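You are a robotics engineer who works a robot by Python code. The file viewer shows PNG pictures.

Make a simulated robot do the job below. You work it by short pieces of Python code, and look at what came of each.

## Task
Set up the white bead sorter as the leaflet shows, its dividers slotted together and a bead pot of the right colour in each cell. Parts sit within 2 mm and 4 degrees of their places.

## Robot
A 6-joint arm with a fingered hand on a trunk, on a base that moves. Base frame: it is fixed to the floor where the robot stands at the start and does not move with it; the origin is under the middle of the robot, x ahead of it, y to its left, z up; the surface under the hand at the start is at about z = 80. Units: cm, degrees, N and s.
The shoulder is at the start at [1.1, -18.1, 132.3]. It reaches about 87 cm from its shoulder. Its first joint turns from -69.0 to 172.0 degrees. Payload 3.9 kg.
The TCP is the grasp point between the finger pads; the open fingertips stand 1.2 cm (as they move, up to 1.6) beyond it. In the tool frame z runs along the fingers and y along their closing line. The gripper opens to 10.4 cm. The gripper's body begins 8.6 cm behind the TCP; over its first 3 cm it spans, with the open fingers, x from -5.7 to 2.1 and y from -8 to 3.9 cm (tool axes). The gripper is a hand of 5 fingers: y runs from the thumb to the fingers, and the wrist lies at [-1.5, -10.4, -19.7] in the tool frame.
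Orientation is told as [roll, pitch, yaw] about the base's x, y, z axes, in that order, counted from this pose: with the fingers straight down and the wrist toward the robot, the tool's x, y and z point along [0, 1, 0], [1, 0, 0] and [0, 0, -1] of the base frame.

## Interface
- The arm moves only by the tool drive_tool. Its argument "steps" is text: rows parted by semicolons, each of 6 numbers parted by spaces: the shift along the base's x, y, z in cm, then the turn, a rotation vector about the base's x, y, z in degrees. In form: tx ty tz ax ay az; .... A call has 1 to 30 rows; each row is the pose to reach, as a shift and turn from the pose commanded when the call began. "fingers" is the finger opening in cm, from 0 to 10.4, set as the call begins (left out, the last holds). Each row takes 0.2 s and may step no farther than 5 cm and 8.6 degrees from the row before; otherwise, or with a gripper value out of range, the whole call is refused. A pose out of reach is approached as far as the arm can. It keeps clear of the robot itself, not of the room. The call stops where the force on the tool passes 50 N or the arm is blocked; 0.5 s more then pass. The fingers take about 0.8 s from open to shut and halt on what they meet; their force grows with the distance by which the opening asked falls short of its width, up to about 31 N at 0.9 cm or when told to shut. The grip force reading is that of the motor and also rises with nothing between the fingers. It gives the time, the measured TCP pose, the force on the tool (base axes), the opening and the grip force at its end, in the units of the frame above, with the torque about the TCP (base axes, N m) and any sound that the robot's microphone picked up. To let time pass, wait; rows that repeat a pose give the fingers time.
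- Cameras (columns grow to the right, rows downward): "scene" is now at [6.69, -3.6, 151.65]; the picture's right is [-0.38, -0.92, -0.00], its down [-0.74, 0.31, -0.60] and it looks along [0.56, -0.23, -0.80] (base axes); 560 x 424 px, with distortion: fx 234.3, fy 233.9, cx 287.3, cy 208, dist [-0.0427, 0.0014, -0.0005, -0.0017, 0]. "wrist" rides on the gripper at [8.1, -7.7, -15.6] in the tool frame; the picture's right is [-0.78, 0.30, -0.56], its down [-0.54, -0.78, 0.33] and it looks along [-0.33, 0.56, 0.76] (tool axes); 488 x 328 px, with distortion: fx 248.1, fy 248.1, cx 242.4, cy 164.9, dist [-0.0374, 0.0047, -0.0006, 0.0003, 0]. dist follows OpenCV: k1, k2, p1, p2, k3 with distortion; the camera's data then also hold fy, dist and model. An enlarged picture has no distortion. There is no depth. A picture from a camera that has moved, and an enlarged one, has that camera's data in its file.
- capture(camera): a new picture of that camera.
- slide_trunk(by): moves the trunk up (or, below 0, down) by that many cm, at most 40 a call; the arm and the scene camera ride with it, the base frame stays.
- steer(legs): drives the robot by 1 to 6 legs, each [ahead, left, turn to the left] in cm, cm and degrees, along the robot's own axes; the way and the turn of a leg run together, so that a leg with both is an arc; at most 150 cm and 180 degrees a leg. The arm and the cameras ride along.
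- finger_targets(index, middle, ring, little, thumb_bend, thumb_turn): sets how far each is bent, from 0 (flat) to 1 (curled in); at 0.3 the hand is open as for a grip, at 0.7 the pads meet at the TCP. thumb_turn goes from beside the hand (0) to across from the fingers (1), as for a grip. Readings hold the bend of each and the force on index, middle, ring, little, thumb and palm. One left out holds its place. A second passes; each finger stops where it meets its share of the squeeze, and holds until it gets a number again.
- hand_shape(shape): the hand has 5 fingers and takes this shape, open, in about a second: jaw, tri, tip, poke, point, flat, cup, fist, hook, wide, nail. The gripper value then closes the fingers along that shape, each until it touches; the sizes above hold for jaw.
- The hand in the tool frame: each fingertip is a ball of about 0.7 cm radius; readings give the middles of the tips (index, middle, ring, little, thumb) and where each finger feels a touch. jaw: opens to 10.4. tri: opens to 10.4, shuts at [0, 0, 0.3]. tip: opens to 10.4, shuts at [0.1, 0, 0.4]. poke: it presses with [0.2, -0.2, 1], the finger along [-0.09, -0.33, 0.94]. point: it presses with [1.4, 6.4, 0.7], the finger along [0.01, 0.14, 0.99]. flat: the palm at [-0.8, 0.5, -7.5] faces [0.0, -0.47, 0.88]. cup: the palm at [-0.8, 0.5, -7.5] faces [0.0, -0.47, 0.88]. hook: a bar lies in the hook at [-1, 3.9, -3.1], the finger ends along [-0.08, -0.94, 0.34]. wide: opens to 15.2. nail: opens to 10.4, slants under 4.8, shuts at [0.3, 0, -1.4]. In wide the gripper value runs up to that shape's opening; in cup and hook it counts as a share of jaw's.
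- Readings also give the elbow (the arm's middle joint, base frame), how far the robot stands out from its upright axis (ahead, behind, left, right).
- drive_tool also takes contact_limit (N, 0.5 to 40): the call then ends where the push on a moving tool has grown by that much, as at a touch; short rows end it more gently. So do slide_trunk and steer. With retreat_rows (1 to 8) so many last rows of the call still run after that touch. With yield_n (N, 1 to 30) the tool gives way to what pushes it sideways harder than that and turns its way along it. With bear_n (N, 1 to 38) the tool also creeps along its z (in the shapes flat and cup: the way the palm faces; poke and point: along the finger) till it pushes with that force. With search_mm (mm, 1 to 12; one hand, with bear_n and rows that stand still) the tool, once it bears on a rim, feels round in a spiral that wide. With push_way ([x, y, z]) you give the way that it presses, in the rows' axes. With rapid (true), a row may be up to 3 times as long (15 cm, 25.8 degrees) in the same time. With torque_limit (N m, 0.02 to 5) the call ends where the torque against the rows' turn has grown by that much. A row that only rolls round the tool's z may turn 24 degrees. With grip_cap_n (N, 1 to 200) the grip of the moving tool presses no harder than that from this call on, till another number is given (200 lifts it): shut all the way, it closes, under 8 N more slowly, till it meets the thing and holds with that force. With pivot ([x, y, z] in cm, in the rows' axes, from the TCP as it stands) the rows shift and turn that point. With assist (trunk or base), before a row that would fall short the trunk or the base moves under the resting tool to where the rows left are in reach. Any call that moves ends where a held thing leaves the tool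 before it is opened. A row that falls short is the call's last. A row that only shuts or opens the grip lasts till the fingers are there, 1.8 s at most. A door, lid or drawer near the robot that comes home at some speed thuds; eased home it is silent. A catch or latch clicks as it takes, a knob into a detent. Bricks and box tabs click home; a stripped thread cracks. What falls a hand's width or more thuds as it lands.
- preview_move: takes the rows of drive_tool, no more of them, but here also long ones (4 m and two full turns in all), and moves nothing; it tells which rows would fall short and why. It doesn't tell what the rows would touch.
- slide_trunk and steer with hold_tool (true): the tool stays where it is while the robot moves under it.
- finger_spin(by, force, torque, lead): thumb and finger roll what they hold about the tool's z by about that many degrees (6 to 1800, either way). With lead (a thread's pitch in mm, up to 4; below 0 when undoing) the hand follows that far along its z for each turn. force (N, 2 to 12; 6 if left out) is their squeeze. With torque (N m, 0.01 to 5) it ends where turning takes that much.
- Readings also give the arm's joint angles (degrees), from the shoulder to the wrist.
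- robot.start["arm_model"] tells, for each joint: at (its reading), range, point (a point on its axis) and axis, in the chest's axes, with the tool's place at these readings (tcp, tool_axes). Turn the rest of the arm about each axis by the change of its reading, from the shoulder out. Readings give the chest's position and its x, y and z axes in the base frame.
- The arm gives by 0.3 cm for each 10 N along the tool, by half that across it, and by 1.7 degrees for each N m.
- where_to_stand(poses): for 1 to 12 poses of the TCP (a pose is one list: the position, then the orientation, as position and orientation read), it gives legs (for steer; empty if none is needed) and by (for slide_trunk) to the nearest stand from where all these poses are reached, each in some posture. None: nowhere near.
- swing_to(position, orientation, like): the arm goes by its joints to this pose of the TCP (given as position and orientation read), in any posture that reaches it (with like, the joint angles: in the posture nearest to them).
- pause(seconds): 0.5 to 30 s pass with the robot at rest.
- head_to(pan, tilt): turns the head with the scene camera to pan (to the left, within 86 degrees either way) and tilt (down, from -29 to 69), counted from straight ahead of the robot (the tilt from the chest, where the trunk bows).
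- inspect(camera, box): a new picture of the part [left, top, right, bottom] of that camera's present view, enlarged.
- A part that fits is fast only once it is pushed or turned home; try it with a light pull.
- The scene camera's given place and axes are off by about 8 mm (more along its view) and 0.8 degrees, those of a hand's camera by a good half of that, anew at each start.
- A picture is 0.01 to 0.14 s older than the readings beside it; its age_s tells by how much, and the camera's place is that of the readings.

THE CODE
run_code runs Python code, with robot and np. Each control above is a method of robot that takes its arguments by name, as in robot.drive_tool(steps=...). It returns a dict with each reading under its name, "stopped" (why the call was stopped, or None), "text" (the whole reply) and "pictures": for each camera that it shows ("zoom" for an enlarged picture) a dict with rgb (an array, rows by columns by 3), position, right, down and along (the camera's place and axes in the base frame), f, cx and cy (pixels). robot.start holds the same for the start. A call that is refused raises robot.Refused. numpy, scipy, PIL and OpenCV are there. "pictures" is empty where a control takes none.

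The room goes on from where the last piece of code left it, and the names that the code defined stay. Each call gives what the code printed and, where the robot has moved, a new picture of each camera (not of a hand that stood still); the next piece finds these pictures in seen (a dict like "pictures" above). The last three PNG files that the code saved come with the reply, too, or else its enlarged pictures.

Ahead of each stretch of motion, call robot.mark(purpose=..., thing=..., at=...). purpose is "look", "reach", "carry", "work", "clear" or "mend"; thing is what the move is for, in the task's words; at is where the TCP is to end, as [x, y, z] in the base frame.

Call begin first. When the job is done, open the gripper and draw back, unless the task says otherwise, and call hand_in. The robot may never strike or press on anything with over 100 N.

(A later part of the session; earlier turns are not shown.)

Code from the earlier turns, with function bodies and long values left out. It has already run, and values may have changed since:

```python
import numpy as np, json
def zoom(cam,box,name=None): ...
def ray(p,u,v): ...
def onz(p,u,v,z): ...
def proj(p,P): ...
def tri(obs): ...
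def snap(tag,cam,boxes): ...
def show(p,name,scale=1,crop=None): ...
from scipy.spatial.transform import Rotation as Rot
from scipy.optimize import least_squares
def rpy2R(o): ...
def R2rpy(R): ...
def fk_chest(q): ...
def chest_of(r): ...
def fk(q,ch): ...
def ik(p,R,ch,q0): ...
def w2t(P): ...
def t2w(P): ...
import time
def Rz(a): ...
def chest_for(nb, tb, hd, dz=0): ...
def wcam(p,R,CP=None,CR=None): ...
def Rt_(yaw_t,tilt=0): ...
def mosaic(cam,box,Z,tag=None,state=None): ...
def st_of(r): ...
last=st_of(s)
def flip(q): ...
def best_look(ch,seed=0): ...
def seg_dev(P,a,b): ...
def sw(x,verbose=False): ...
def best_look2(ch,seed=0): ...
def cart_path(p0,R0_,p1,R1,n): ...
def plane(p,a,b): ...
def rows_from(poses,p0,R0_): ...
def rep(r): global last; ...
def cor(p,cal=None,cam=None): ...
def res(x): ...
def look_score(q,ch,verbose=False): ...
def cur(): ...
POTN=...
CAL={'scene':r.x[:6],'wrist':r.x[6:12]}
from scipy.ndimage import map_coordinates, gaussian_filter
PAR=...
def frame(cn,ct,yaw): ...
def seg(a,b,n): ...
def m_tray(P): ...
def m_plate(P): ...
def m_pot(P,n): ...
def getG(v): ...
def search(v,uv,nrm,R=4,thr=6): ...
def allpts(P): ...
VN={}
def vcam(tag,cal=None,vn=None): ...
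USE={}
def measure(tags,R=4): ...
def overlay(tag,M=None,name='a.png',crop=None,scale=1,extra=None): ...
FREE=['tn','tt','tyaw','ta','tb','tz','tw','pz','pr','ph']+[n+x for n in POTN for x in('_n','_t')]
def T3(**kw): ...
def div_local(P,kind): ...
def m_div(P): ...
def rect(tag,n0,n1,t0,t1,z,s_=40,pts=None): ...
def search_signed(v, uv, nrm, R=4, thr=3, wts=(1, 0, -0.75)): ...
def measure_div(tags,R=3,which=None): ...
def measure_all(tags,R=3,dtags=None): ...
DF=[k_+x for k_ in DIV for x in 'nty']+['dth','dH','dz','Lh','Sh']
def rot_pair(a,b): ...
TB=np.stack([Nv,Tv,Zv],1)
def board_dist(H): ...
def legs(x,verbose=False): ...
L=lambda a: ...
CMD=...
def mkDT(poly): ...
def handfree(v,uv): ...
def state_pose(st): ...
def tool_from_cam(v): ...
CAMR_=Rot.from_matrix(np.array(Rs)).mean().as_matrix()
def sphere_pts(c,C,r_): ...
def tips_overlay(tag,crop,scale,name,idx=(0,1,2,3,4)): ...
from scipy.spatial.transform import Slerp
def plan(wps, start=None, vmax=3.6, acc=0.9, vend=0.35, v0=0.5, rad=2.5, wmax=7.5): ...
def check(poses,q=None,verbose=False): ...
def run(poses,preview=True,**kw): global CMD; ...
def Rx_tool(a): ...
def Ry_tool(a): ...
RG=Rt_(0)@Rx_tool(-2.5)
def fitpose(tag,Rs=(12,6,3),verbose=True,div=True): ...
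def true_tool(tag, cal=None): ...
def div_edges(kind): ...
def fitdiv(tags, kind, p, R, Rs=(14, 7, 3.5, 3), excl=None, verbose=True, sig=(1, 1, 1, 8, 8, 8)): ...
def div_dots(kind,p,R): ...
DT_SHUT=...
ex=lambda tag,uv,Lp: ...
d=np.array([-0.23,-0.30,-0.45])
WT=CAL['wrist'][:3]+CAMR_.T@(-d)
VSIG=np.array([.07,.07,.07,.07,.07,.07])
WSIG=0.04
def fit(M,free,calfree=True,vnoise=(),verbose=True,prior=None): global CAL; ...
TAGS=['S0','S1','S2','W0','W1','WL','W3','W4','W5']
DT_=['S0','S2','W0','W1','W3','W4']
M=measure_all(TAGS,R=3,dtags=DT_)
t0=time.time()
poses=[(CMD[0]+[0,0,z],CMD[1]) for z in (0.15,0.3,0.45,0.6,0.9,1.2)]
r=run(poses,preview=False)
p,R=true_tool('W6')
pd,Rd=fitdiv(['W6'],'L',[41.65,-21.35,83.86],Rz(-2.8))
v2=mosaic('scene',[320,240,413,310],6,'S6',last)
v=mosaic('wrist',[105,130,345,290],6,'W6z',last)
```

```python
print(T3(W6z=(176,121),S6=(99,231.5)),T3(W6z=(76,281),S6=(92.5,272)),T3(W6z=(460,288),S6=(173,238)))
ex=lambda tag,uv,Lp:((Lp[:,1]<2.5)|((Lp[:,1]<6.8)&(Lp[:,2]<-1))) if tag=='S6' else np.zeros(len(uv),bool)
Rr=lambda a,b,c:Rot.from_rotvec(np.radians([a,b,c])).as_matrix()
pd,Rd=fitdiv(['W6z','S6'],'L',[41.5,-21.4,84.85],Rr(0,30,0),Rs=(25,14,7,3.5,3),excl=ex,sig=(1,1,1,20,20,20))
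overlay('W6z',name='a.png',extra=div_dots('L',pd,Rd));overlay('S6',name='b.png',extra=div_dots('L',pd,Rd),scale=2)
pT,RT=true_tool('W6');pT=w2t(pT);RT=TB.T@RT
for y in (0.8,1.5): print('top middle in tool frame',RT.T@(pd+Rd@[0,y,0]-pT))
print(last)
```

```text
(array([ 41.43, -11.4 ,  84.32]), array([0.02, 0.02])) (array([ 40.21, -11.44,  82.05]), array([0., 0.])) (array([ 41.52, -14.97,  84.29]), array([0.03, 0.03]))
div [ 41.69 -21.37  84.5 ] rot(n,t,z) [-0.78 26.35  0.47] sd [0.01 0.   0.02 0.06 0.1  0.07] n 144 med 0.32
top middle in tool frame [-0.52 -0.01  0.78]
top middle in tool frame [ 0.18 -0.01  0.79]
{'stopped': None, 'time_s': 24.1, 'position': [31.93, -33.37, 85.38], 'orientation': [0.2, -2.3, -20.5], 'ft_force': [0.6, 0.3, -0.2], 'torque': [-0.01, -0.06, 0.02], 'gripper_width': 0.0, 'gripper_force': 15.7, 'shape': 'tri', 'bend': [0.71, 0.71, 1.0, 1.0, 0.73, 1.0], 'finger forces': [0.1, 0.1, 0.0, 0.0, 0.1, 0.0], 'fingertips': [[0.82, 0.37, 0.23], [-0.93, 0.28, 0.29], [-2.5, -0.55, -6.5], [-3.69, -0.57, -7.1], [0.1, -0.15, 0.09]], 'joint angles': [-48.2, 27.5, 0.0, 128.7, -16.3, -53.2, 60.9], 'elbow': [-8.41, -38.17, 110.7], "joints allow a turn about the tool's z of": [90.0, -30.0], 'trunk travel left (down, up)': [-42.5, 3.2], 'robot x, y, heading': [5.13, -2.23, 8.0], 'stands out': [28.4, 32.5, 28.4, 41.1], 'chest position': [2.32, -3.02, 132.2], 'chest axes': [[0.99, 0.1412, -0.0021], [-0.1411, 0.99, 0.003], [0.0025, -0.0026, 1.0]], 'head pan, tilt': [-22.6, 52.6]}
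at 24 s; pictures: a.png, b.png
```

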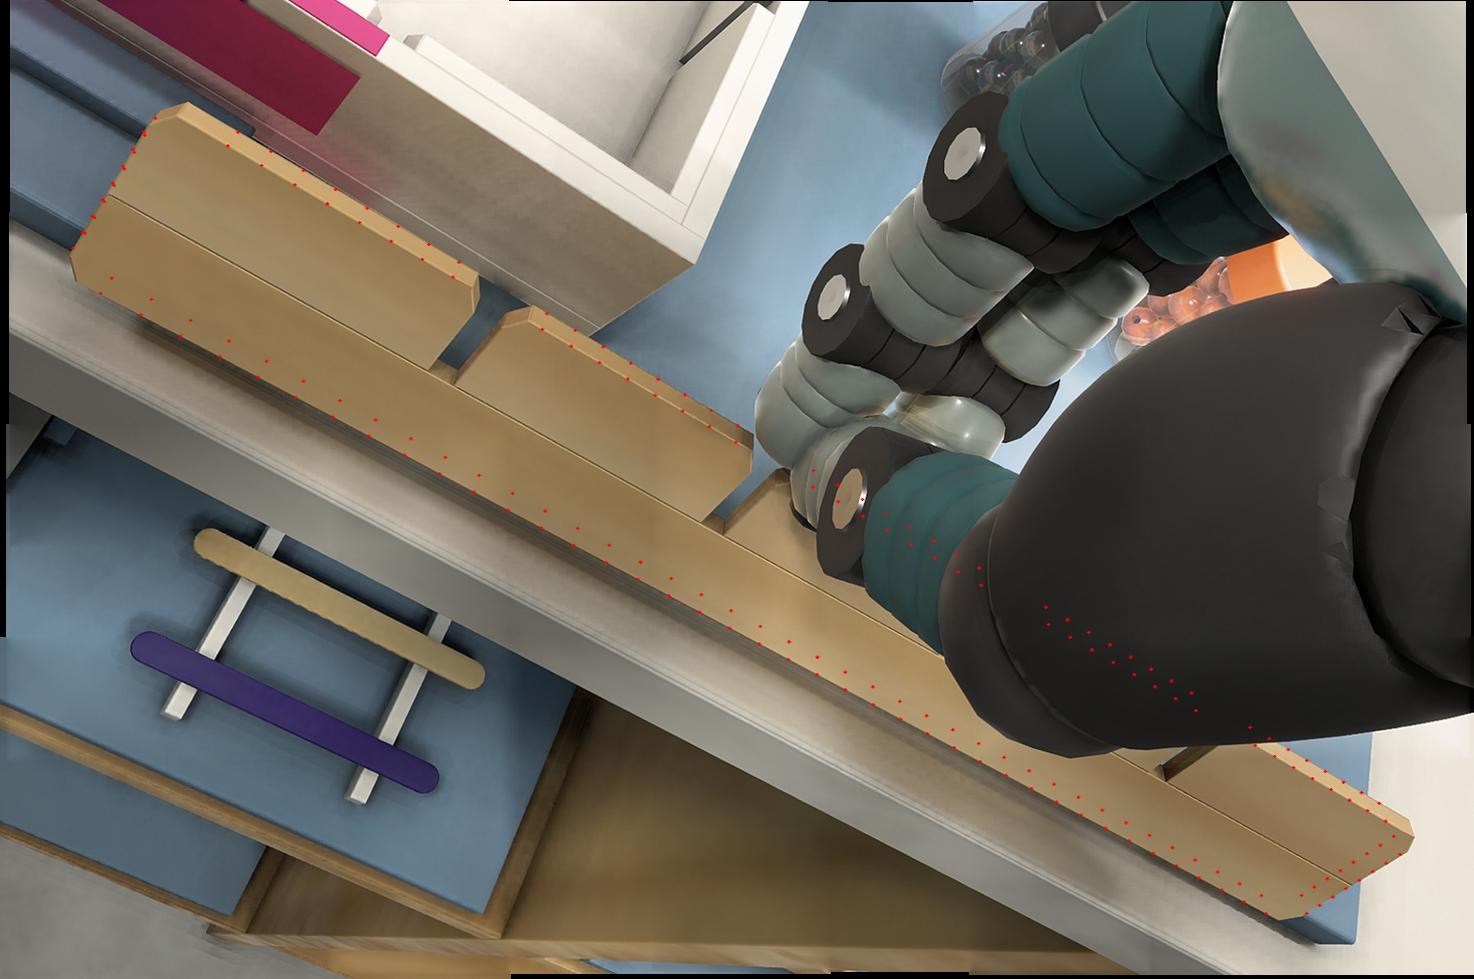

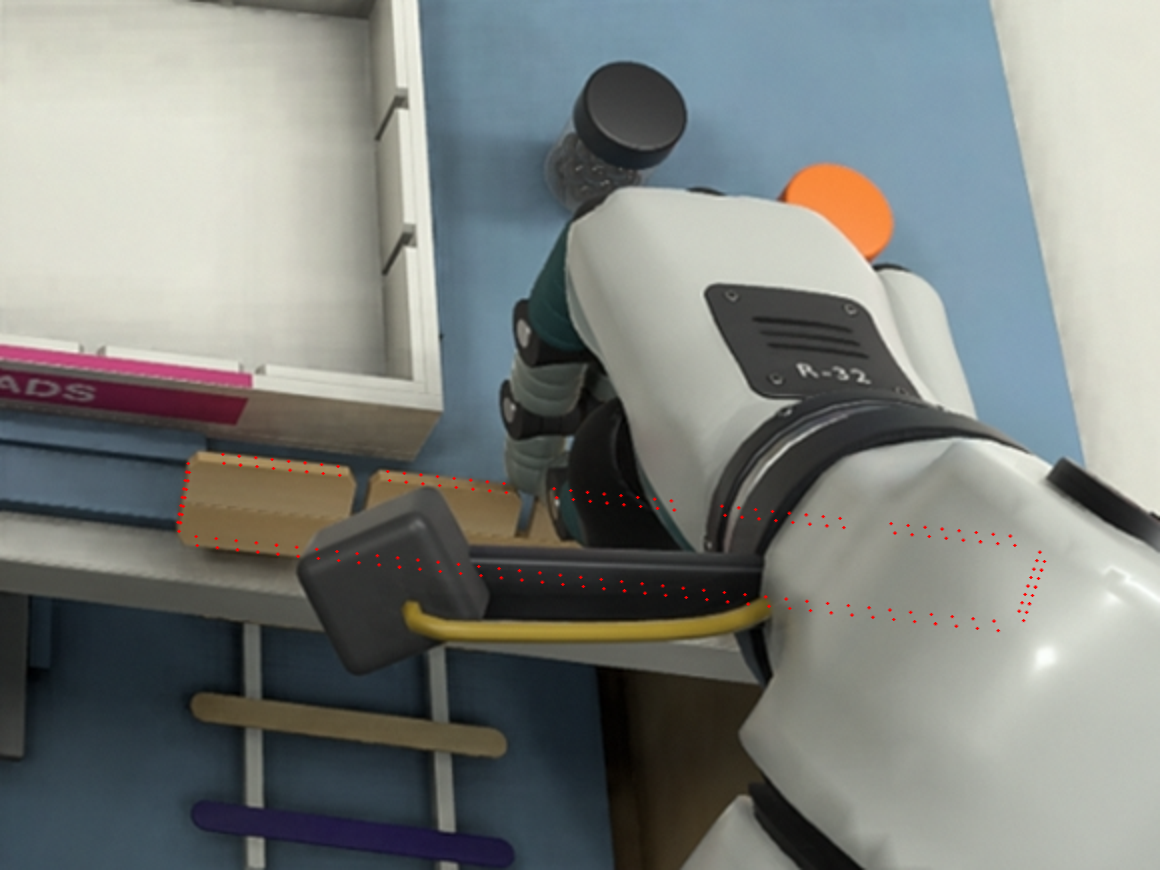

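```python
tn,tt,tz=PAR['tn'],PAR['tt'],PAR['tz']
pts=[(tn+a*2.0+b,tt+sg*c) for a in(-1,1) for b in(-.4,-.2,.2,.4) for sg in(-1,1) for c in(9.97,10.35)]+[(tn+sg*c,tt+a+b) for a in(-6,-2,2,6) for b in(-.4,-.2,.2,.4) for sg in(-1,1) for c in(5.99,6.37)]
show(rect('W3',tn-7.2,tn+7.2,tt-11.2,tt+11.2,tz,60,pts),'a.png')
show(rect('W1',tn-7.2,tn+7.2,tt-11.2,tt+11.2,tz,60,pts),'b.png')
# floor height from the back wall's foot
for tag,uv in (('W3',(300,312)),('W3',(722,577)),('W4',(767,277)),('W1',(483,503))):
    o,d_=ray(vcam(tag),*uv);o,d_=w2t(o),w2t(d_);s_=(tn+PAR['tb']-PAR['tw']-o[0])/d_[0];print(tag,o+s_*d_)
```

```text
W3 [56.15  3.13 81.6 ]
W3 [ 56.15 -16.5   81.98]
W4 [ 56.15 -16.7   81.69]
W1 [56.15  2.96 81.92]
at 24 s; pictures: a.png, b.png
```

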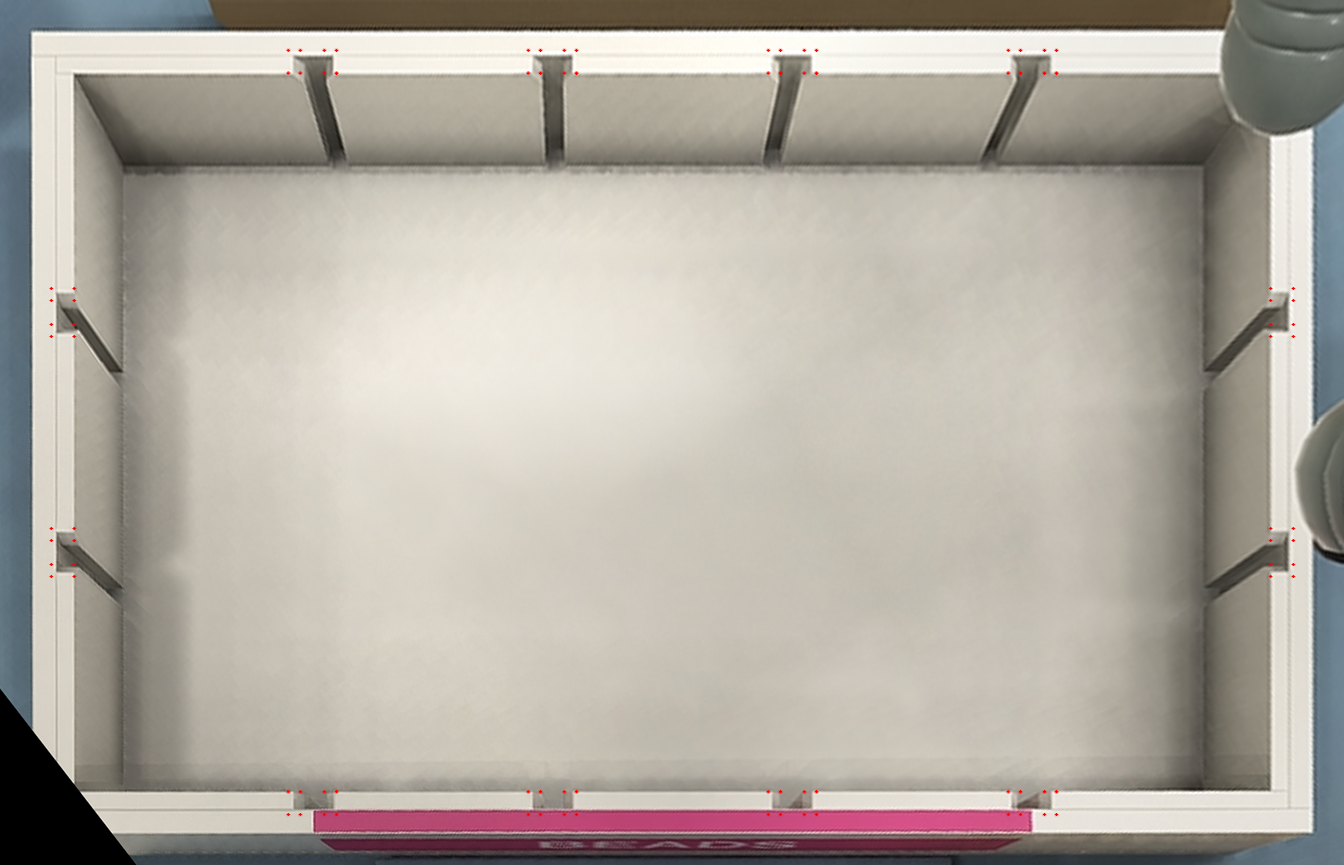

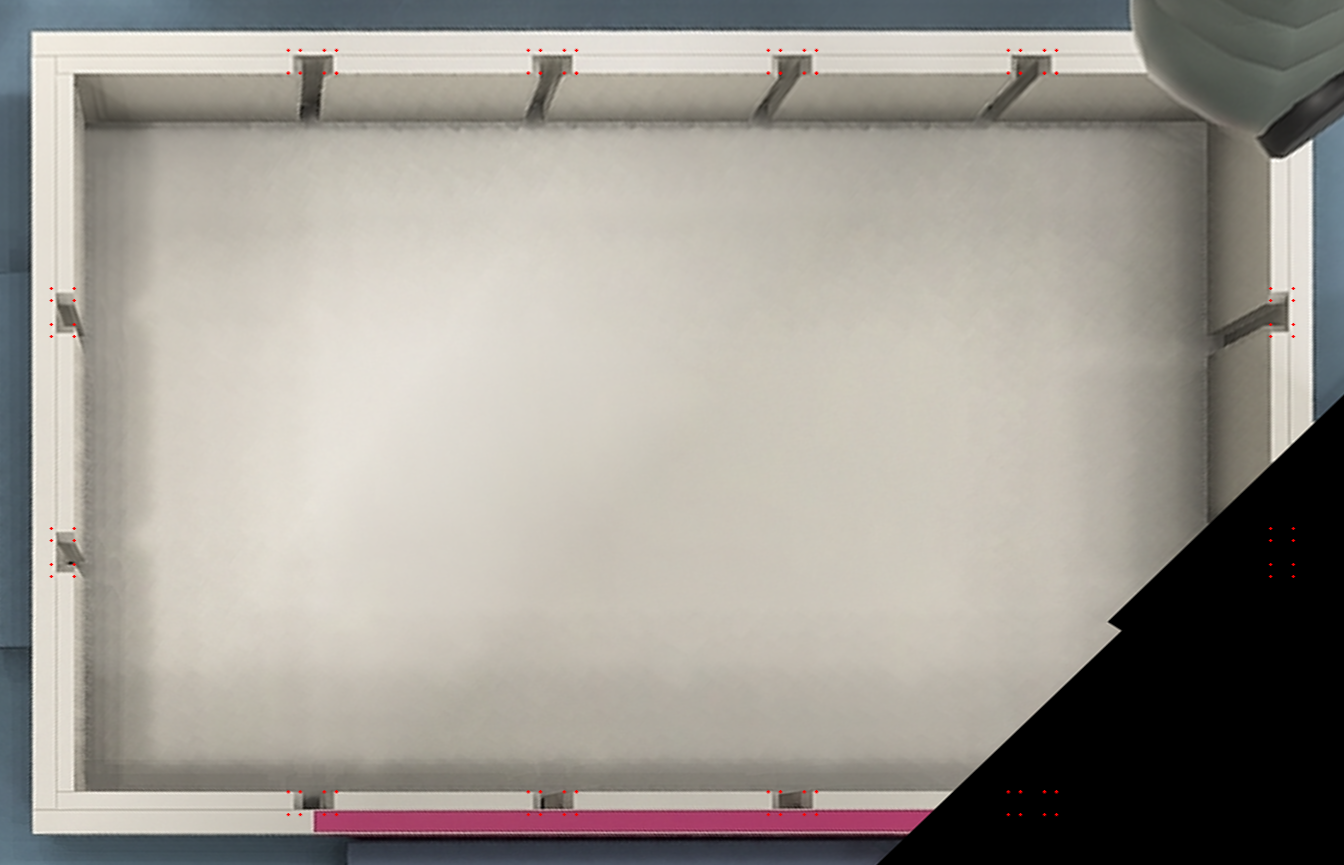

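```python
PAR['pitch']=3.99
def tool_t(tag):
    p,R=true_tool(tag);return w2t(p),TB.T@R
pT,RT=tool_t('W6');INH=(RT.T@(pd-pT),RT.T@Rd)
def tool_for(pD,RD,inh=None):
    a,B=inh or INH;R=RD@B.T;return np.array(pD)-R@a,R      # table coords
def tray_pt(a,b,z): return frame(PAR['tn'],PAR['tt'],PAR['tyaw'])(np.array([[a,b,z]]))[0]
ZH=84.35+2.71+0.45
pH,RH=tool_for(tray_pt(PAR['pitch']/2,0,ZH),Rz(PAR['tyaw']));print(pH,R2rpy(TB@RH))
c0=w2t(CMD[0]);RHw=TB@RH
Rhalf=Slerp([0,1],Rot.from_matrix([CMD[1],RHw]))(0.3).as_matrix()
poses=plan([([c0[0]+0.1,c0[1]+0.9,88.7],None,1.2),([46,-13,89.6],Rhalf,3),(pH+[-0.3,-0.3,0.9],RHw,1.0),(pH,RHw)],vmax=1.8,acc=0.35,v0=0.3,vend=0.25,wmax=3.5)
for p,R in poses:
    pp,RR=w2t(p),TB.T@R;D=pp+(div_dots('L',*INH))@RR.T;print(pp,'div zmin',D[:,2].min().round(2),'nmax',D[:,0].max().round(1))
check(poses,verbose=True);print(robot.preview_move(steps=rows_from(poses,*CMD))['text'])
pE,RE=tool_for(tray_pt(PAR['pitch']/2,0,84.3),Rz(0));print(ik(t2w(pE),TB@RE,chest_of(last),check(poses)[1][-1]))
```

```text
[51.79 -5.44 88.21] [  1.17 -28.78 -21.15]
[ 41.61 -19.94  85.63] div zmin 82.2 nmax 41.9
[ 41.63 -19.75  86.36] div zmin 82.93 nmax 41.9
[ 41.66 -19.49  87.39] div zmin 83.97 nmax 41.9
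[ 41.92 -18.86  88.55] div zmin 85.13 nmax 42.2
[ 42.82 -17.55  88.93] div zmin 85.49 nmax 43.1
[ 43.79 -16.16  89.14] div zmin 85.67 nmax 44.1
[ 44.76 -14.78  89.33] div zmin 85.85 nmax 45.1
[ 45.75 -13.4   89.45] div zmin 85.96 nmax 46.1
[ 46.68 -12.11  89.49] div zmin 85.98 nmax 47.0
[ 47.63 -10.85  89.45] div zmin 85.94 nmax 48.0
[48.58 -9.59 89.37] div zmin 85.87 nmax 49.0
[49.42 -8.47 89.29] div zmin 85.81 nmax 49.9
[50.16 -7.5  89.23] div zmin 85.76 nmax 50.6
[50.79 -6.67 89.17] div zmin 85.73 nmax 51.3
[51.14 -6.2  89.11] div zmin 85.69 nmax 51.7
[51.45 -5.81 88.88] div zmin 85.47 nmax 52.0
[51.68 -5.55 88.5 ] div zmin 85.09 nmax 52.2
[51.79 -5.44 88.21] div zmin 84.8 nmax 52.3
ik worst 0.0 min [-48.42  -6.62   0.   109.47 -54.8  -60.62  37.87] max [-23.42  29.69   0.   134.46 -14.09 -32.15  61.64] maxstep 6.32321795108999
would fall short: row 11, 12, 13, 14, 15, 16, 17, 18 (row 11: the arm would meet the robot's body; short by 1.8 cm and 4.0 degrees; another posture of the arm reaches the last pose; with assist the robot looks for a place from which the rows are in reach)
fingertips at the last pose, as now bent (base frame): [[47.3, -22.7, 88.2], [46.6, -24.3, 88.1], [42.3, -24.5, 93.6], [41.6, -25.5, 94.0], [46.5, -23.2, 88.2]]
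(array([-23.23,  -3.8 ,   0.  , 102.17, -63.28, -29.14,  69.42]), np.float64(1.831559425260211e-14))
at 24 s; pictures: scene, wrist
```

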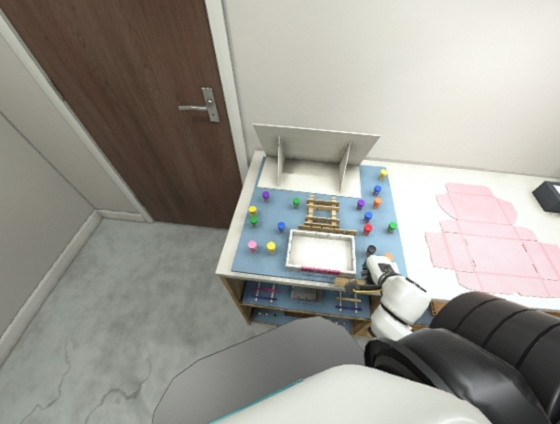

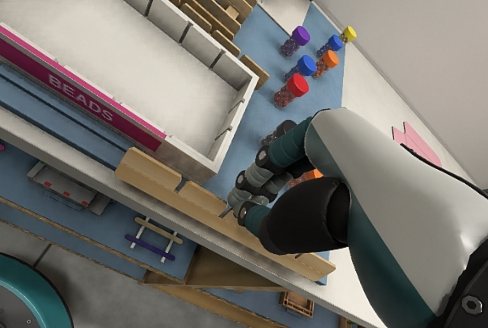

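```python
ch=chest_of(last);qc=np.array(last['joint angles']);pf,Rf_,_=fk(qc,ch);offk=CMD[0]-pf
import re
def probe(j1,j4,j5=0,j6=-70,j7=30):
    qa=np.array([j1,30,0,j4,j5,j6,j7],float)
    Q=[qc+(qa-qc)*a for a in np.linspace(0,1,9)[1:]]
    j2s=np.arange(27,-23,-2.5);Q+=[np.array([j1,j2,0,j4,j5,j6,j7],float) for j2 in j2s]
    poses=[(fk(q,ch)[0]+offk,fk(q,ch)[1]) for q in Q]
    t=robot.preview_move(steps=rows_from(poses,*CMD))['text']
    m=re.search(r'\(row (\d+): ([^;]*);',t)
    if not m: return 'free'
    i=int(m.group(1))-1;return (float(Q[i][1]),i,m.group(2)[:32])
for j4 in (90,115,130):
    print(j4,[(j1,probe(j1,j4,j6=-50 if j1<0 else -80)) for j1 in (-40,-25,-10,5,20,35)])
```

```text
90 [(-40, (2.0, 18, "the arm would meet the robot's b")), (-25, (-0.5, 19, "the arm would meet the robot's b")), (-10, (-0.5, 19, "the arm would meet the robot's b")), (5, (-5.5, 21, "the arm would meet the robot's b")), (20, (-10.5, 23, "the arm would meet the robot's b")), (35, (-15.5, 25, "the arm would meet the robot's b"))]
115 [(-40, (-3.0, 20, "the arm would meet the robot's b")), (-25, (-0.5, 19, "the arm would meet the robot's b")), (-10, (-0.5, 19, "the arm would meet the robot's b")), (5, (-5.5, 21, "the arm would meet the robot's b")), (20, (-10.5, 23, "the arm would meet the robot's b")), (35, (-15.5, 25, "the arm would meet the robot's b"))]
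130 [(-40, (-3.0, 20, "the arm would meet the robot's b")), (-25, (-0.5, 19, "the arm would meet the robot's b")), (-10, (-0.5, 19, "the arm would meet the robot's b")), (5, (-5.5, 21, "the arm would meet the robot's b")), (20, (-10.5, 23, "the arm would meet the robot's b")), (35, (-15.5, 25, "the arm would meet the robot's b"))]
at 24 s; pictures: scene, wrist
```

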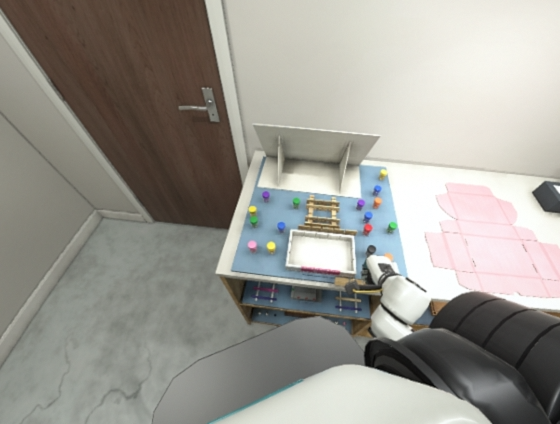

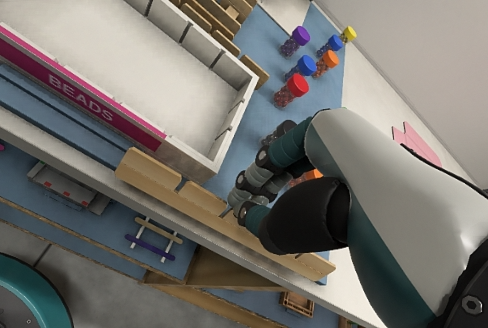

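```python
def margin(q,e):
    if e>0.02: return -20-e
    j2min=np.interp(q[0],[-10,5,20,35,60],[3,-3,-8,-13,-18])
    return min(q[0]+58,q[1]-j2min,141-q[3],q[3]-15,112+q[5],-q[5]-12,160-abs(q[4]),165-abs(q[6]),80-q[1])
def cell(i,j,z=0): return tray_pt((1-i)*3.99,(2-j)*3.99,z)   # i: 0 back..2 front ; j: 0 left..4 right
need=[('L1h',pH,RHw),('L1e',pE,TB@RE),('L2p',[59.15,-14.6,83.3],RG),('L2u',[59.15,-14.6,88.5],RG),('L2h',[48.2,-12.7,88],RG),('L2e',[48.2,-12.7,83.8],RG),
('S1p',[60.6,-6.7,83.3],RG),('S4p',[71.4,-6.7,83.3],RG),('S1u',[60.6,-6.7,88.5],RG)]
for t_ in(-0.8,-12.7):
    for z in(84,88): need.append((f'Sp{t_}_{z}',[50.17,t_,z],Rt_(90)))
for i,j in((0,0),(2,0),(0,4),(2,4)):
    for z in(85.5,90): need.append((f'c{i}{j}_{z}',cell(i,j,z),Rt_(45)))
def stand_eval(st,verbose=False,yaws=(-45,-20,0,20,45,70,90)):
    ch=chest_for(*st);ms={}
    for n,P,R in need:
        q,e=ik(t2w(P),R,ch,[-5,25,0,110,20,-70,10]);ms[n]=margin(q,e)
    w=min(ms,key=ms.get);out=[st,w,round(float(ms[w]),1)]
    if verbose:
        print({k_:round(float(v_)) for k_,v_ in ms.items()})
        for n in POTN:
            row=[]
            for y in yaws:
                row.append(min(margin(*ik(t2w([PAR[n+'_n'],PAR[n+'_t'],z]),Rt_(y),ch,[-5,25,0,110,20,-70,10])) for z in(85,90)))
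            print('  ',n.ljust(9),np.round(row))
    return out
print(w2t([5.13,-2.23,0]))
t0=time.time()
for nb in(0,3,5.6):
    for tb in(0,4,8):
        for hd in(-5,2,8,15): print(stand_eval((nb,tb,hd)))
print(time.time()-t0)
```

```text
[ 5.59 -0.28  0.  ]
[(0, 0, -5), 'L1h', -17.1]
[(0, 0, 2), 'L1h', -10.5]
[(0, 0, 8), 'L1h', -3.8]
[(0, 0, 15), 'c24_90', -22.8]
[(0, 4, -5), 'L1h', -11.1]
[(0, 4, 2), 'L1h', -3.1]
[(0, 4, 8), 'c24_90', -21.6]
[(0, 4, 15), 'c24_90', -25.1]
[(0, 8, -5), 'L1h', -3.6]
[(0, 8, 2), 'c24_90', -20.4]
[(0, 8, 8), 'c24_90', -23.4]
[(0, 8, 15), 'c24_90', -27.0]
[(3, 0, -5), 'L1h', -21.2]
[(3, 0, 2), 'L1h', -13.5]
[(3, 0, 8), 'L1h', -6.8]
[(3, 0, 15), 'c24_90', -23.1]
[(3, 4, -5), 'L1h', -13.8]
[(3, 4, 2), 'L1h', -5.6]
[(3, 4, 8), 'c24_90', -22.4]
[(3, 4, 15), 'c24_90', -25.5]
[(3, 8, -5), 'L1h', -5.5]
[(3, 8, 2), 'c24_90', -21.7]
[(3, 8, 8), 'c24_90', -24.7]
[(3, 8, 15), 'c24_90', -27.6]
[(5.6, 0, -5), 'L1h', -24.2]
[(5.6, 0, 2), 'L1h', -16.3]
[(5.6, 0, 8), 'c24_90', -20.4]
[(5.6, 0, 15), 'Sp-12.7_88', -24.8]
[(5.6, 4, -5), 'L1h', -16.3]
[(5.6, 4, 2), 'c24_90', -20.2]
[(5.6, 4, 8), 'c24_90', -22.9]
[(5.6, 4, 15), 'c24_90', -25.5]
[(5.6, 8, -5), 'L1h', -7.3]
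[(5.6, 8, 2), 'c24_90', -22.6]
[(5.6, 8, 8), 'c24_90', -25.3]
[(5.6, 8, 15), 'c24_90', -27.7]
13.657962799072266
at 24 s; pictures: none, as the robot has not moved
```

```python
needA=[x for x in need if x[0][0]!='c']
QS=[-5,25,0,110,20,-70,10]
def evalA(st):
    ch=chest_for(*st);ms={n:margin(*ik(t2w(P),R,ch,QS)) for n,P,R in needA}
    w=min(ms,key=ms.get);return ms[w],w
def evalC(st):
    ch=chest_for(*st)
    return np.array([[[min(margin(*ik(t2w(cell(i,j,z)),Rt_(y),ch,QS)) for z in(85.5,90)) for j in range(5)] for i in range(3)] for y in(45,-45)])
def evalP(st,yaws=(-45,-20,0,20,45,70,90)):
    ch=chest_for(*st)
    return {n:np.array([min(margin(*ik(t2w([PAR[n+'_n'],PAR[n+'_t'],z]),Rt_(y),ch,QS)) for z in(85,90)) for y in yaws]) for n in POTN if n!='black'}
out=[]
for nb in(-9,-6,-3,0,3,5.6):
    for tb in(0,3,6,9,12,15):
        for hd in(-15,-7,0,8,15):
            m,w=evalA((nb,tb,hd));out.append((round(float(m),1),nb,tb,hd,w))
out.sort(reverse=True)
for o in out[:25]: print(o)
```

```text
(16.6, -3, 12, 8, 'Sp-12.7_88')
(15.7, -3, 9, 8, 'L1e')
(14.2, -6, 3, 15, 'L1e')
(13.3, -6, 6, 15, 'Sp-12.7_88')
(13.1, 0, 9, 8, 'Sp-12.7_88')
(11.7, 5.6, 15, 0, 'L1e')
(11.7, 3, 15, 0, 'L1e')
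(11.6, 0, 15, 0, 'L1e')
(11.4, -3, 15, 0, 'L1e')
(11.4, -3, 12, 0, 'L1e')
(11.0, -6, 9, 8, 'S4p')
(10.9, 0, 12, 0, 'L1e')
(10.7, -3, 3, 15, 'Sp-12.7_88')
(10.5, -6, 12, 8, 'S4p')
(10.4, 3, 12, 0, 'L1e')
(10.0, 5.6, 12, 0, 'L1h')
(10.0, -3, 6, 8, 'L1e')
(9.4, -6, 6, 8, 'S4p')
(9.3, -6, 0, 15, 'L1e')
(8.5, 0, 6, 8, 'L1e')
(7.7, 0, 15, -7, 'L1e')
(7.5, 3, 15, -7, 'L1e')
(7.4, 5.6, 15, -7, 'L1e')
(7.1, 0, 12, 8, 'L2h')
(7.1, -3, 0, 15, 'L1e')
at 24 s; pictures: none, as the robot has not moved
```

```python
for st in [(-3,9,8),(0,9,8),(0,12,0),(5,12,0),(5,8,0),(5,0,0),(5,-8,0)]:
    print(st,evalA(st));C_=evalC(st);print(np.round(np.concatenate(C_,1)).astype(int))
    print({n:(int(m.max()),(-45,-20,0,20,45,70,90)[m.argmax()]) for n,m in evalP(st).items()})
```

```text
(-3, 9, 8) (np.float64(15.70422270535093), 'L1e')
[[ 29  35  31  21   9   8  12  17  19  21]
 [ 26  27  25   9 -21   3   8  13  16  18]
 [ 20  20  17 -21 -22  -3   2   8  14  17]]
{'pink': (15, 90), 'yellowL2': (20, 90), 'blueL': (29, 70), 'greenL1': (33, 45), 'purpleL': (13, 20), 'red': (31, -45), 'yellowL1': (22, 70), 'greenL2': (23, 90), 'blueR1': (-25, -20), 'purpleR': (29, 0), 'blueR2': (37, -45), 'orangeR1': (-20, -20), 'yellowR': (-33, -20), 'greenR': (29, -45), 'orangeR2': (4, 90)}
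(0, 9, 8) (np.float64(13.0574274826388), 'Sp-12.7_88')
[[ 27  29  26  13 -21   4   9  14  17  19]
 [ 22  21  19 -21 -22  -1   4   9  15  17]
 [ 15  15   8 -22 -24  -8  -2   4  12  16]]
{'pink': (12, 90), 'yellowL2': (20, 90), 'blueL': (27, 70), 'greenL1': (33, 45), 'purpleL': (23, 45), 'red': (29, -45), 'yellowL1': (23, 90), 'greenL2': (20, 90), 'blueR1': (-23, -20), 'purpleR': (41, -20), 'blueR2': (34, -45), 'orangeR1': (27, -20), 'yellowR': (-31, -20), 'greenR': (24, -45), 'orangeR2': (-9, 90)}
(0, 12, 0) (np.float64(10.899738042476049), 'L1e')
[[ 23  30  35  31  22   1   5  11  16  22]
 [ 20  26  27  23  10  -5   1   7  13  20]
 [ 17  19  20  11 -21 -11  -5   2   9  17]]
{'pink': (8, 90), 'yellowL2': (13, 90), 'blueL': (22, 70), 'greenL1': (28, 45), 'purpleL': (13, 20), 'red': (38, -20), 'yellowL1': (15, 70), 'greenL2': (16, 90), 'blueR1': (-25, -20), 'purpleR': (29, 0), 'blueR2': (40, -20), 'orangeR1': (-20, -20), 'yellowR': (-33, -20), 'greenR': (37, -45), 'orangeR2': (18, -45)}
(5, 12, 0) (np.float64(10.059716795505054), 'L1e')
[[ 20  24  25  20   5  -6   0   6  12  19]
 [ 17  17  18   5 -22 -13  -6   1   8  17]
 [ 11  11  12 -21 -23 -21 -13  -4   6  16]]
{'pink': (2, 90), 'yellowL2': (12, 90), 'blueL': (19, 70), 'greenL1': (29, 70), 'purpleL': (20, 70), 'red': (30, -20), 'yellowL1': (14, 90), 'greenL2': (11, 90), 'blueR1': (-21, -20), 'purpleR': (40, 0), 'blueR2': (37, -20), 'orangeR1': (37, -20), 'yellowR': (-29, -20), 'greenR': (30, -45), 'orangeR2': (-2, 90)}
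(5, 8, 0) (np.float64(-0.4079857421407911), 'L1h')
[[ 12  20  24  25  20 -11  -6   0   5  12]
 [  8  16  17  18   6 -19 -13  -6   1   8]
 [  3  11  11  12 -21 -21 -21 -13  -4   6]]
{'pink': (-3, 90), 'yellowL2': (6, 90), 'blueL': (14, 90), 'greenL1': (27, 70), 'purpleL': (17, 70), 'red': (32, -20), 'yellowL1': (11, 90), 'greenL2': (7, 90), 'blueR1': (-20, -20), 'purpleR': (41, 20), 'blueR2': (37, 0), 'orangeR1': (40, -20), 'yellowR': (-28, -20), 'greenR': (35, -45), 'orangeR2': (19, -45)}
(5, 0, 0) (np.float64(-17.886697153387388), 'L1h')
[[ -2   5  12  20  24 -21 -16 -12  -6   0]
 [ -8  -1   8  16  17 -24 -21 -19 -13  -6]
 [-16  -7   3  11  11 -26 -24 -21 -21 -13]]
{'pink': (-13, 90), 'yellowL2': (-5, 90), 'blueL': (8, 90), 'greenL1': (19, 70), 'purpleL': (5, 45), 'red': (34, 70), 'yellowL1': (5, 90), 'greenL2': (0, 90), 'blueR1': (11, 0), 'purpleR': (40, 45), 'blueR2': (39, 45), 'orangeR1': (41, 20), 'yellowR': (-27, -20), 'greenR': (34, -20), 'orangeR2': (18, -45)}
(5, -8, 0) (np.float64(-24.368687808983452), 'L1e')
[[-14  -8  -2   5  12 -25 -23 -21 -16 -12]
 [-21 -15  -8  -1   7 -28 -26 -24 -21 -19]
 [-22 -22 -16  -7   3 -30 -28 -26 -24 -21]]
{'pink': (-22, 90), 'yellowL2': (-14, 90), 'blueL': (0, 90), 'greenL1': (12, 70), 'purpleL': (-21, 20), 'red': (31, 70), 'yellowL1': (-20, 70), 'greenL2': (-3, 90), 'blueR1': (20, 0), 'purpleR': (31, 45), 'blueR2': (31, 45), 'orangeR1': (39, 45), 'yellowR': (-26, 0), 'greenR': (35, 45), 'orangeR2': (24, 90)}
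at 24 s; pictures: none, as the robot has not moved
```

```python
STB=(-0.5,11,3)
print(evalA(STB));C_=evalC(STB);print(np.round(np.concatenate(C_,1)).astype(int));print({n:(int(m.max()),(-45,-20,0,20,45,70,90)[m.argmax()]) for n,m in evalP(STB).items()})
Rmid=Slerp([0,1],Rot.from_matrix([CMD[1],RHw]))(0.4).as_matrix();Pmid=[48.5,-11.5,89.0]
for a in (0,.33,.66,1):
    st=np.array([5.59,-0.28,8])*(1-a)+np.array(STB)*a;q,e=ik(t2w(Pmid),Rmid,chest_for(*st),QS);print(st,q,margin(q,e))
poses=plan([([c0[0]+0.1,c0[1]+0.9,88.8],None,1.2),(Pmid,Rmid)],vmax=1.7,acc=0.35,v0=0.3,vend=0.3,wmax=3.5)
check(poses,verbose=True)
robot.mark(purpose='carry',thing='long divider',at=L(t2w(pE)))
r=run(poses)
```

```text
(np.float64(12.808848035513234), 'L1e')
[[ 25  32  34  26  16   3   7  13  18  22]
 [ 22  25  26  16 -20  -2   3   8  15  20]
 [ 18  18  19 -20 -21  -9  -3   3  10  18]]
{'pink': (10, 90), 'yellowL2': (16, 90), 'blueL': (24, 70), 'greenL1': (30, 45), 'purpleL': (15, 20), 'red': (33, -20), 'yellowL1': (17, 70), 'greenL2': (18, 90), 'blueR1': (-24, -20), 'purpleR': (33, 0), 'blueR2': (39, -20), 'orangeR1': (-20, -20), 'yellowR': (-33, -20), 'greenR': (33, -45), 'orangeR2': (9, 90)}
[ 5.59 -0.28  8.  ] [-27.6    3.18   0.   126.11 -24.94 -55.74  37.56] 0.18427197152775765
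[3.58 3.44 6.35] [-28.09  15.58   0.   124.45 -18.81 -55.62  44.91] 12.576761086809915
[1.57 7.16 4.7 ] [-28.73  27.08   0.   121.63 -13.37 -53.19  52.04] 19.374742062144833
[-0.5 11.   3. ] [-29.01  37.16   0.   117.56  -8.4  -48.88  57.82] 23.43753103918202
ik worst 0.0 min [-48.48   4.21   0.   125.69 -24.59 -60.3   38.43] max [-27.48  29.8    0.   134.52 -14.03 -53.66  61.75] maxstep 5.740173231582197
stopped None | t 27.2 | tcp(table) [ 48.53 -11.55  89.2 ] rpy [0.5, -12.9, -20.6] | F [-0.95 -0.89  0.8 ] T [-0.03, 0.02, -0.01] | w 0.0 gf 16.1 | ff [0.1, 0.0, 0.0, 0.0, 0.1, 0.0] | q [-27.8, 3.6, 0.0, 126.5, -24.7, -56.1, 37.6]
at 27 s; pictures: scene, wrist
```

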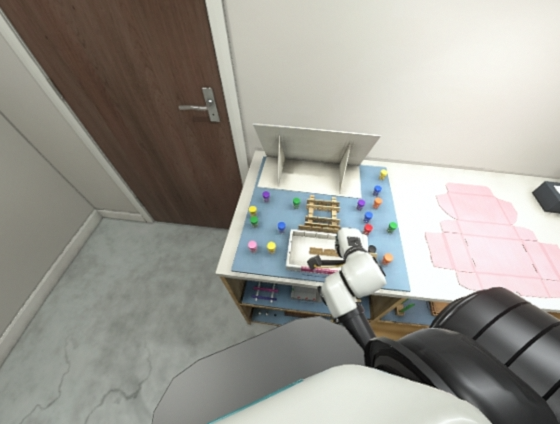

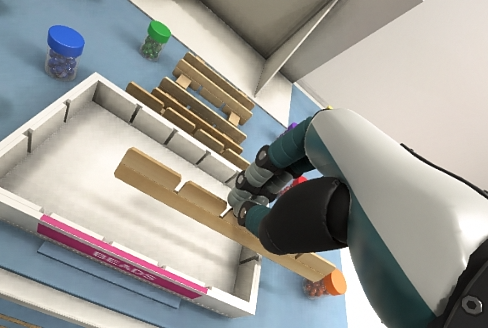

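```python
def leg_to(st):
    x,y,h=last['robot x, y, heading'];d_=t2w([st[0],st[1],0])-np.array([x,y,0]);dh=st[2]-h
    v_=Rz(-(h+dh/2))@d_;return [float(v_[0]),float(v_[1]),float(dh)]
lg=leg_to(STB);print(lg)
r=robot.steer(legs=[lg],hold_tool=True);rep(r);print(r['text'])
print(w2t(r['robot x, y, heading'][:2]+[0]))
```

```text
[-0.5040919369400665, 12.810461252155525, -5.0]
stopped None | t 30.4 | tcp(table) [ 48.66 -11.62  89.07] rpy [0.7, -12.7, -20.5] | F [0.25 0.2  0.3 ] T [-0.05, 0.0, -0.02] | w 0.0 gf 16.3 | ff [0.1, 0.1, 0.0, 0.0, 0.1, 0.1] | q [-29.5, 38.1, 0.0, 117.9, -8.2, -49.0, 58.7]
time_s: 30.4
position: [41.46, -27.99, 89.07]
orientation: [0.7, -12.7, -20.5]
ft_force: [0.3, 0.1, 0.3]
torque: [-0.05, 0.0, -0.02]
gripper_width: 0.0
gripper_force: 16.3
shape: tri
bend: [0.71, 0.71, 1.0, 1.0, 0.73, 1.0]
finger forces: [0.1, 0.1, 0.0, 0.0, 0.1, 0.1]
fingertips: [[0.82, 0.37, 0.23], [-0.93, 0.28, 0.29], [-2.5, -0.55, -6.5], [-3.69, -0.57, -7.1], [0.1, -0.15, 0.09]]
joint angles: [-29.5, 38.1, 0.0, 117.9, -8.2, -49.0, 58.7]
elbow: [-3.56, -28.4, 108.33]
trunk travel left (down, up): [-42.5, 3.2]
robot x, y, heading: [3.77, 10.81, 3.3]
stands out: [39.0, 32.3, 28.4, 46.5]
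chest position: [0.77, 9.84, 132.3]
chest axes: [[0.9984, 0.0559, -0.0027], [-0.0559, 0.9984, 0.004], [0.0029, -0.0038, 1.0]]
head pan, tilt: [-22.6, 52.6]
[-0.27 11.45  0.  ]
at 30 s; pictures: scene, wrist
```

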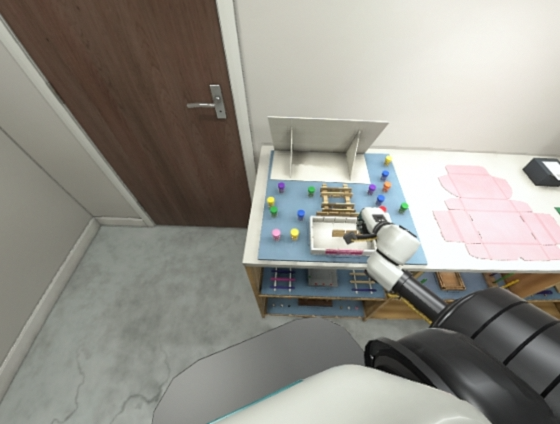

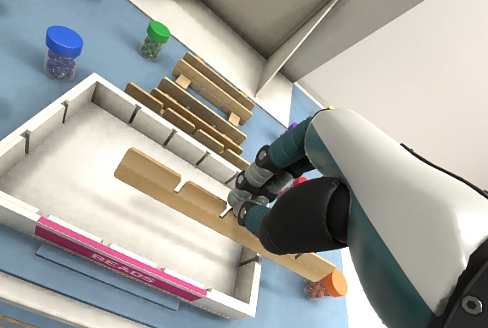

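```python
CMD=(0.5*(CMD[0]+np.array(last['position'])),CMD[1])
poses=plan([(pH+[-0.4,-0.4,0.8],RHw,1.0),(pH,RHw)],vmax=1.7,acc=0.35,v0=0.3,vend=0.25,wmax=3.5)
r=run(poses)
def tray_box(pad=8):
    c=seen_scene();uv=proj(c,t2w([[PAR['tn']+a,PAR['tt']+b,z] for a in(-7.5,7.5) for b in(-11.5,11.5) for z in(81,89)]))
    return [uv[:,0].min()-pad,uv[:,1].min()-pad,uv[:,0].max()+pad,uv[:,1].max()+pad]
def seen_scene():
    p=robot.capture(camera='scene')['pictures']['scene'];p['cam']='scene';return cor(p)
v=mosaic('wrist',[0,0,370,328],3,'W7',last);v['DT']=DT_SHUT;USE['W7']=lambda k:k[:2]!='L1'
fitpose('W7',div=False);pT,RT=tool_t('W7');print('fitted tool',pT,R2rpy(TB@RT))
v2=mosaic('scene',tray_box(3),6,'S7',last);USE['S7']=lambda k:k in('oL','iL','oB','iB','oF','iF','blueL','yellowL2');fitpose('S7',Rs=(5,3),div=False)
pd,Rd=fitdiv(['W7'],'L',pT+RT@INH[0],RT@INH[1],Rs=(6,3.5,3))
overlay('W7',name='a.png',extra=div_dots('L',pd,Rd));overlay('S7',name='b.png',extra=div_dots('L',pd,Rd),scale=2)
```

```text
stopped None | t 33.3 | tcp(table) [51.76 -5.35 88.37] rpy [1.4, -28.8, -21.0] | F [-0.35  0.94 -0.5 ] T [0.01, -0.03, 0.0] | w 0.0 gf 15.3 | ff [0.0, 0.0, 0.0, 0.0, 0.0, 0.0] | q [-20.8, 16.9, 0.0, 105.9, -36.6, -32.4, 60.9]
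W7 VN [ 0.02 -0.    0.01 -0.06  0.15 -0.05] n 256 med 0.24899672204887818
fitted tool [51.81 -5.32 88.3 ] [  1.41 -28.88 -21.07]
S7 VN [ 0.01  0.07 -0.25  0.04  0.01  0.02] n 98 med 0.18458965360340962
div [52.12 -6.6  87.67] rot(n,t,z) [0.24 3.8  0.79] sd [0.04 0.01 0.03 0.16 0.29 0.22] n 97 med 0.38
at 33 s; pictures: scene, wrist, a.png, b.png
```

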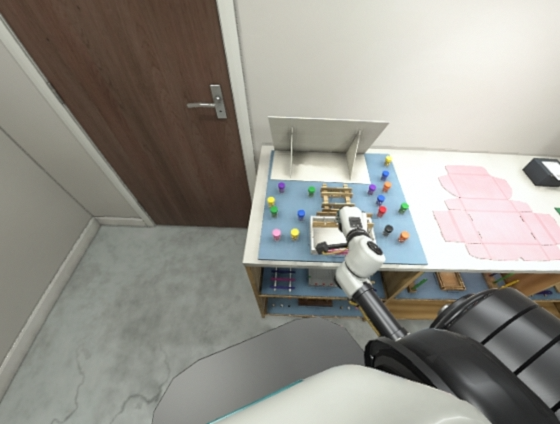

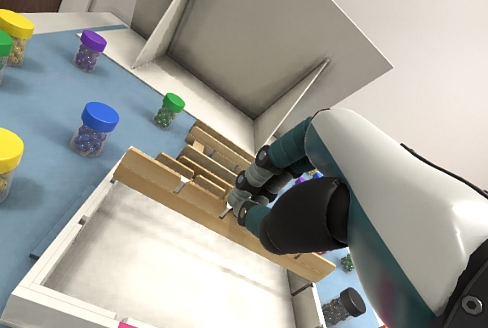

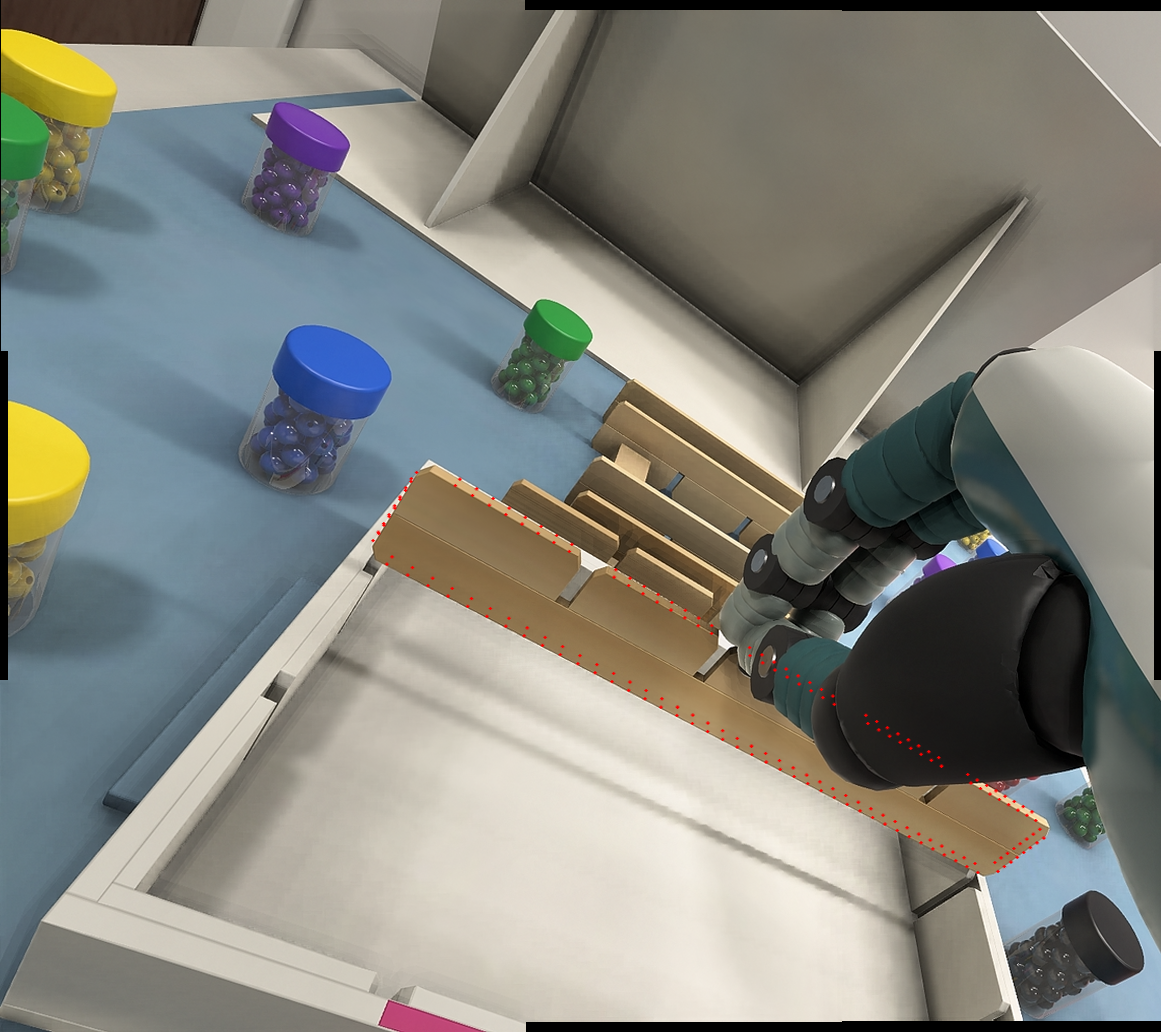

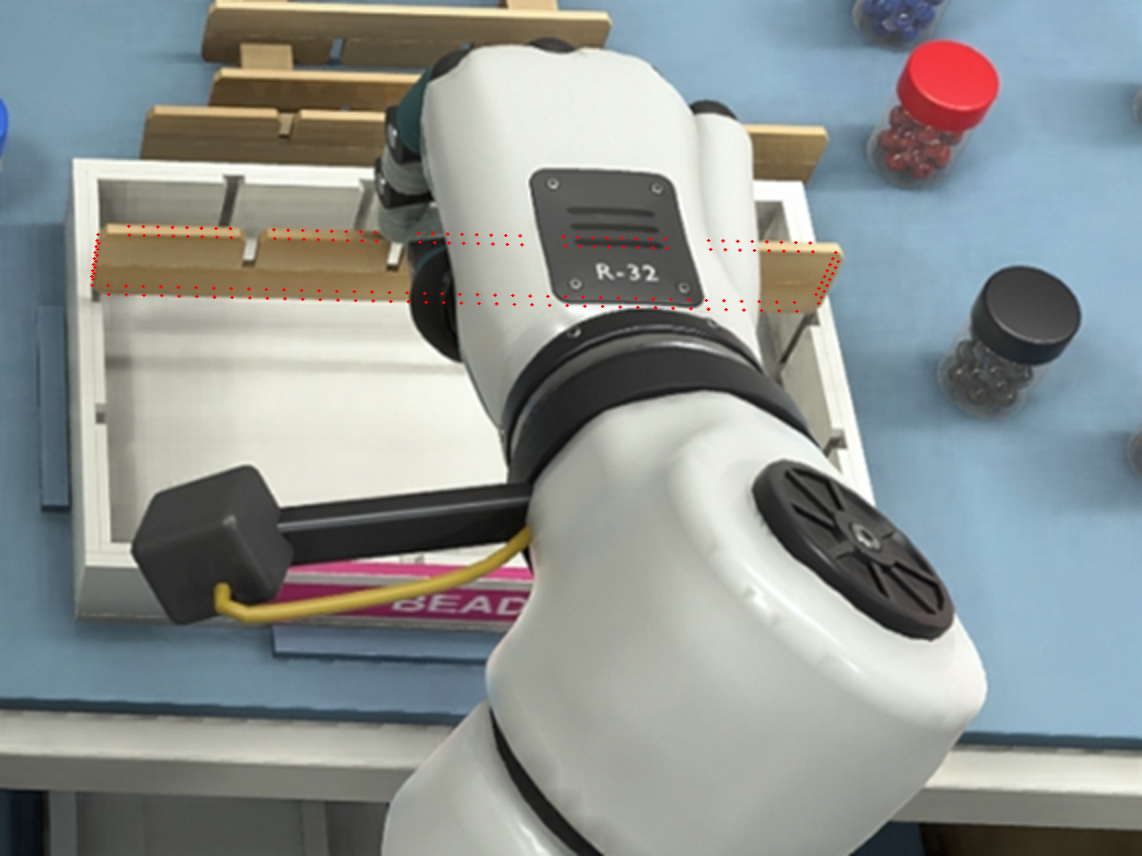

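```python
_ss0=search_signed
def search_signed(v,uv,nrm,R=4,thr=3):
    m,ok,g=_ss0(v,uv,nrm,R,thr);G=getG(v);q=m-2.0*nrm
    col=np.stack([map_coordinates(G[...,c],[q[:,1],q[:,0]],order=1,mode='nearest') for c in range(3)],-1)
    wood=(col[:,0]>col[:,2]*1.22+4)&(col[:,1]>col[:,0]*0.62)&(col[:,1]<col[:,0]*0.97)&(col[:,2]>0.2*col[:,0])
    return m,ok&wood,g
v=mosaic('wrist',[105,135,345,290],5,'W7z',last);v['DT']=DT_SHUT;VN['W7z']=VN['W7'].copy()
pd,Rd=fitdiv(['W7z','S7'],'L',pT+RT@INH[0],RT@INH[1],Rs=(8,5,3.5,3))
def ends(kind,pd,Rd):
    h=PAR[kind+'h']
    for sg in(1,-1):
        X=pd+Rd@[0,sg*h,-PAR['dH']];print(' bottom end',sg,'tray coords',Rz(-PAR['tyaw'])@(X-[PAR['tn'],PAR['tt'],PAR['tz']]))
ends('L',pd,Rd)
overlay('W7z',name='a.png',extra=div_dots('L',pd,Rd));overlay('S7',name='b.png',extra=div_dots('L',pd,Rd),scale=2)
```

```text
div [52.2  -6.66 87.61] rot(n,t,z) [0.1  4.43 0.63] sd [0.01 0.   0.01 0.05 0.1  0.06] n 167 med 0.48
 bottom end 1 tray coords [ 1.72 10.29  0.57]
 bottom end -1 tray coords [  1.92 -10.1    0.53]
at 33 s; pictures: a.png, b.png
```

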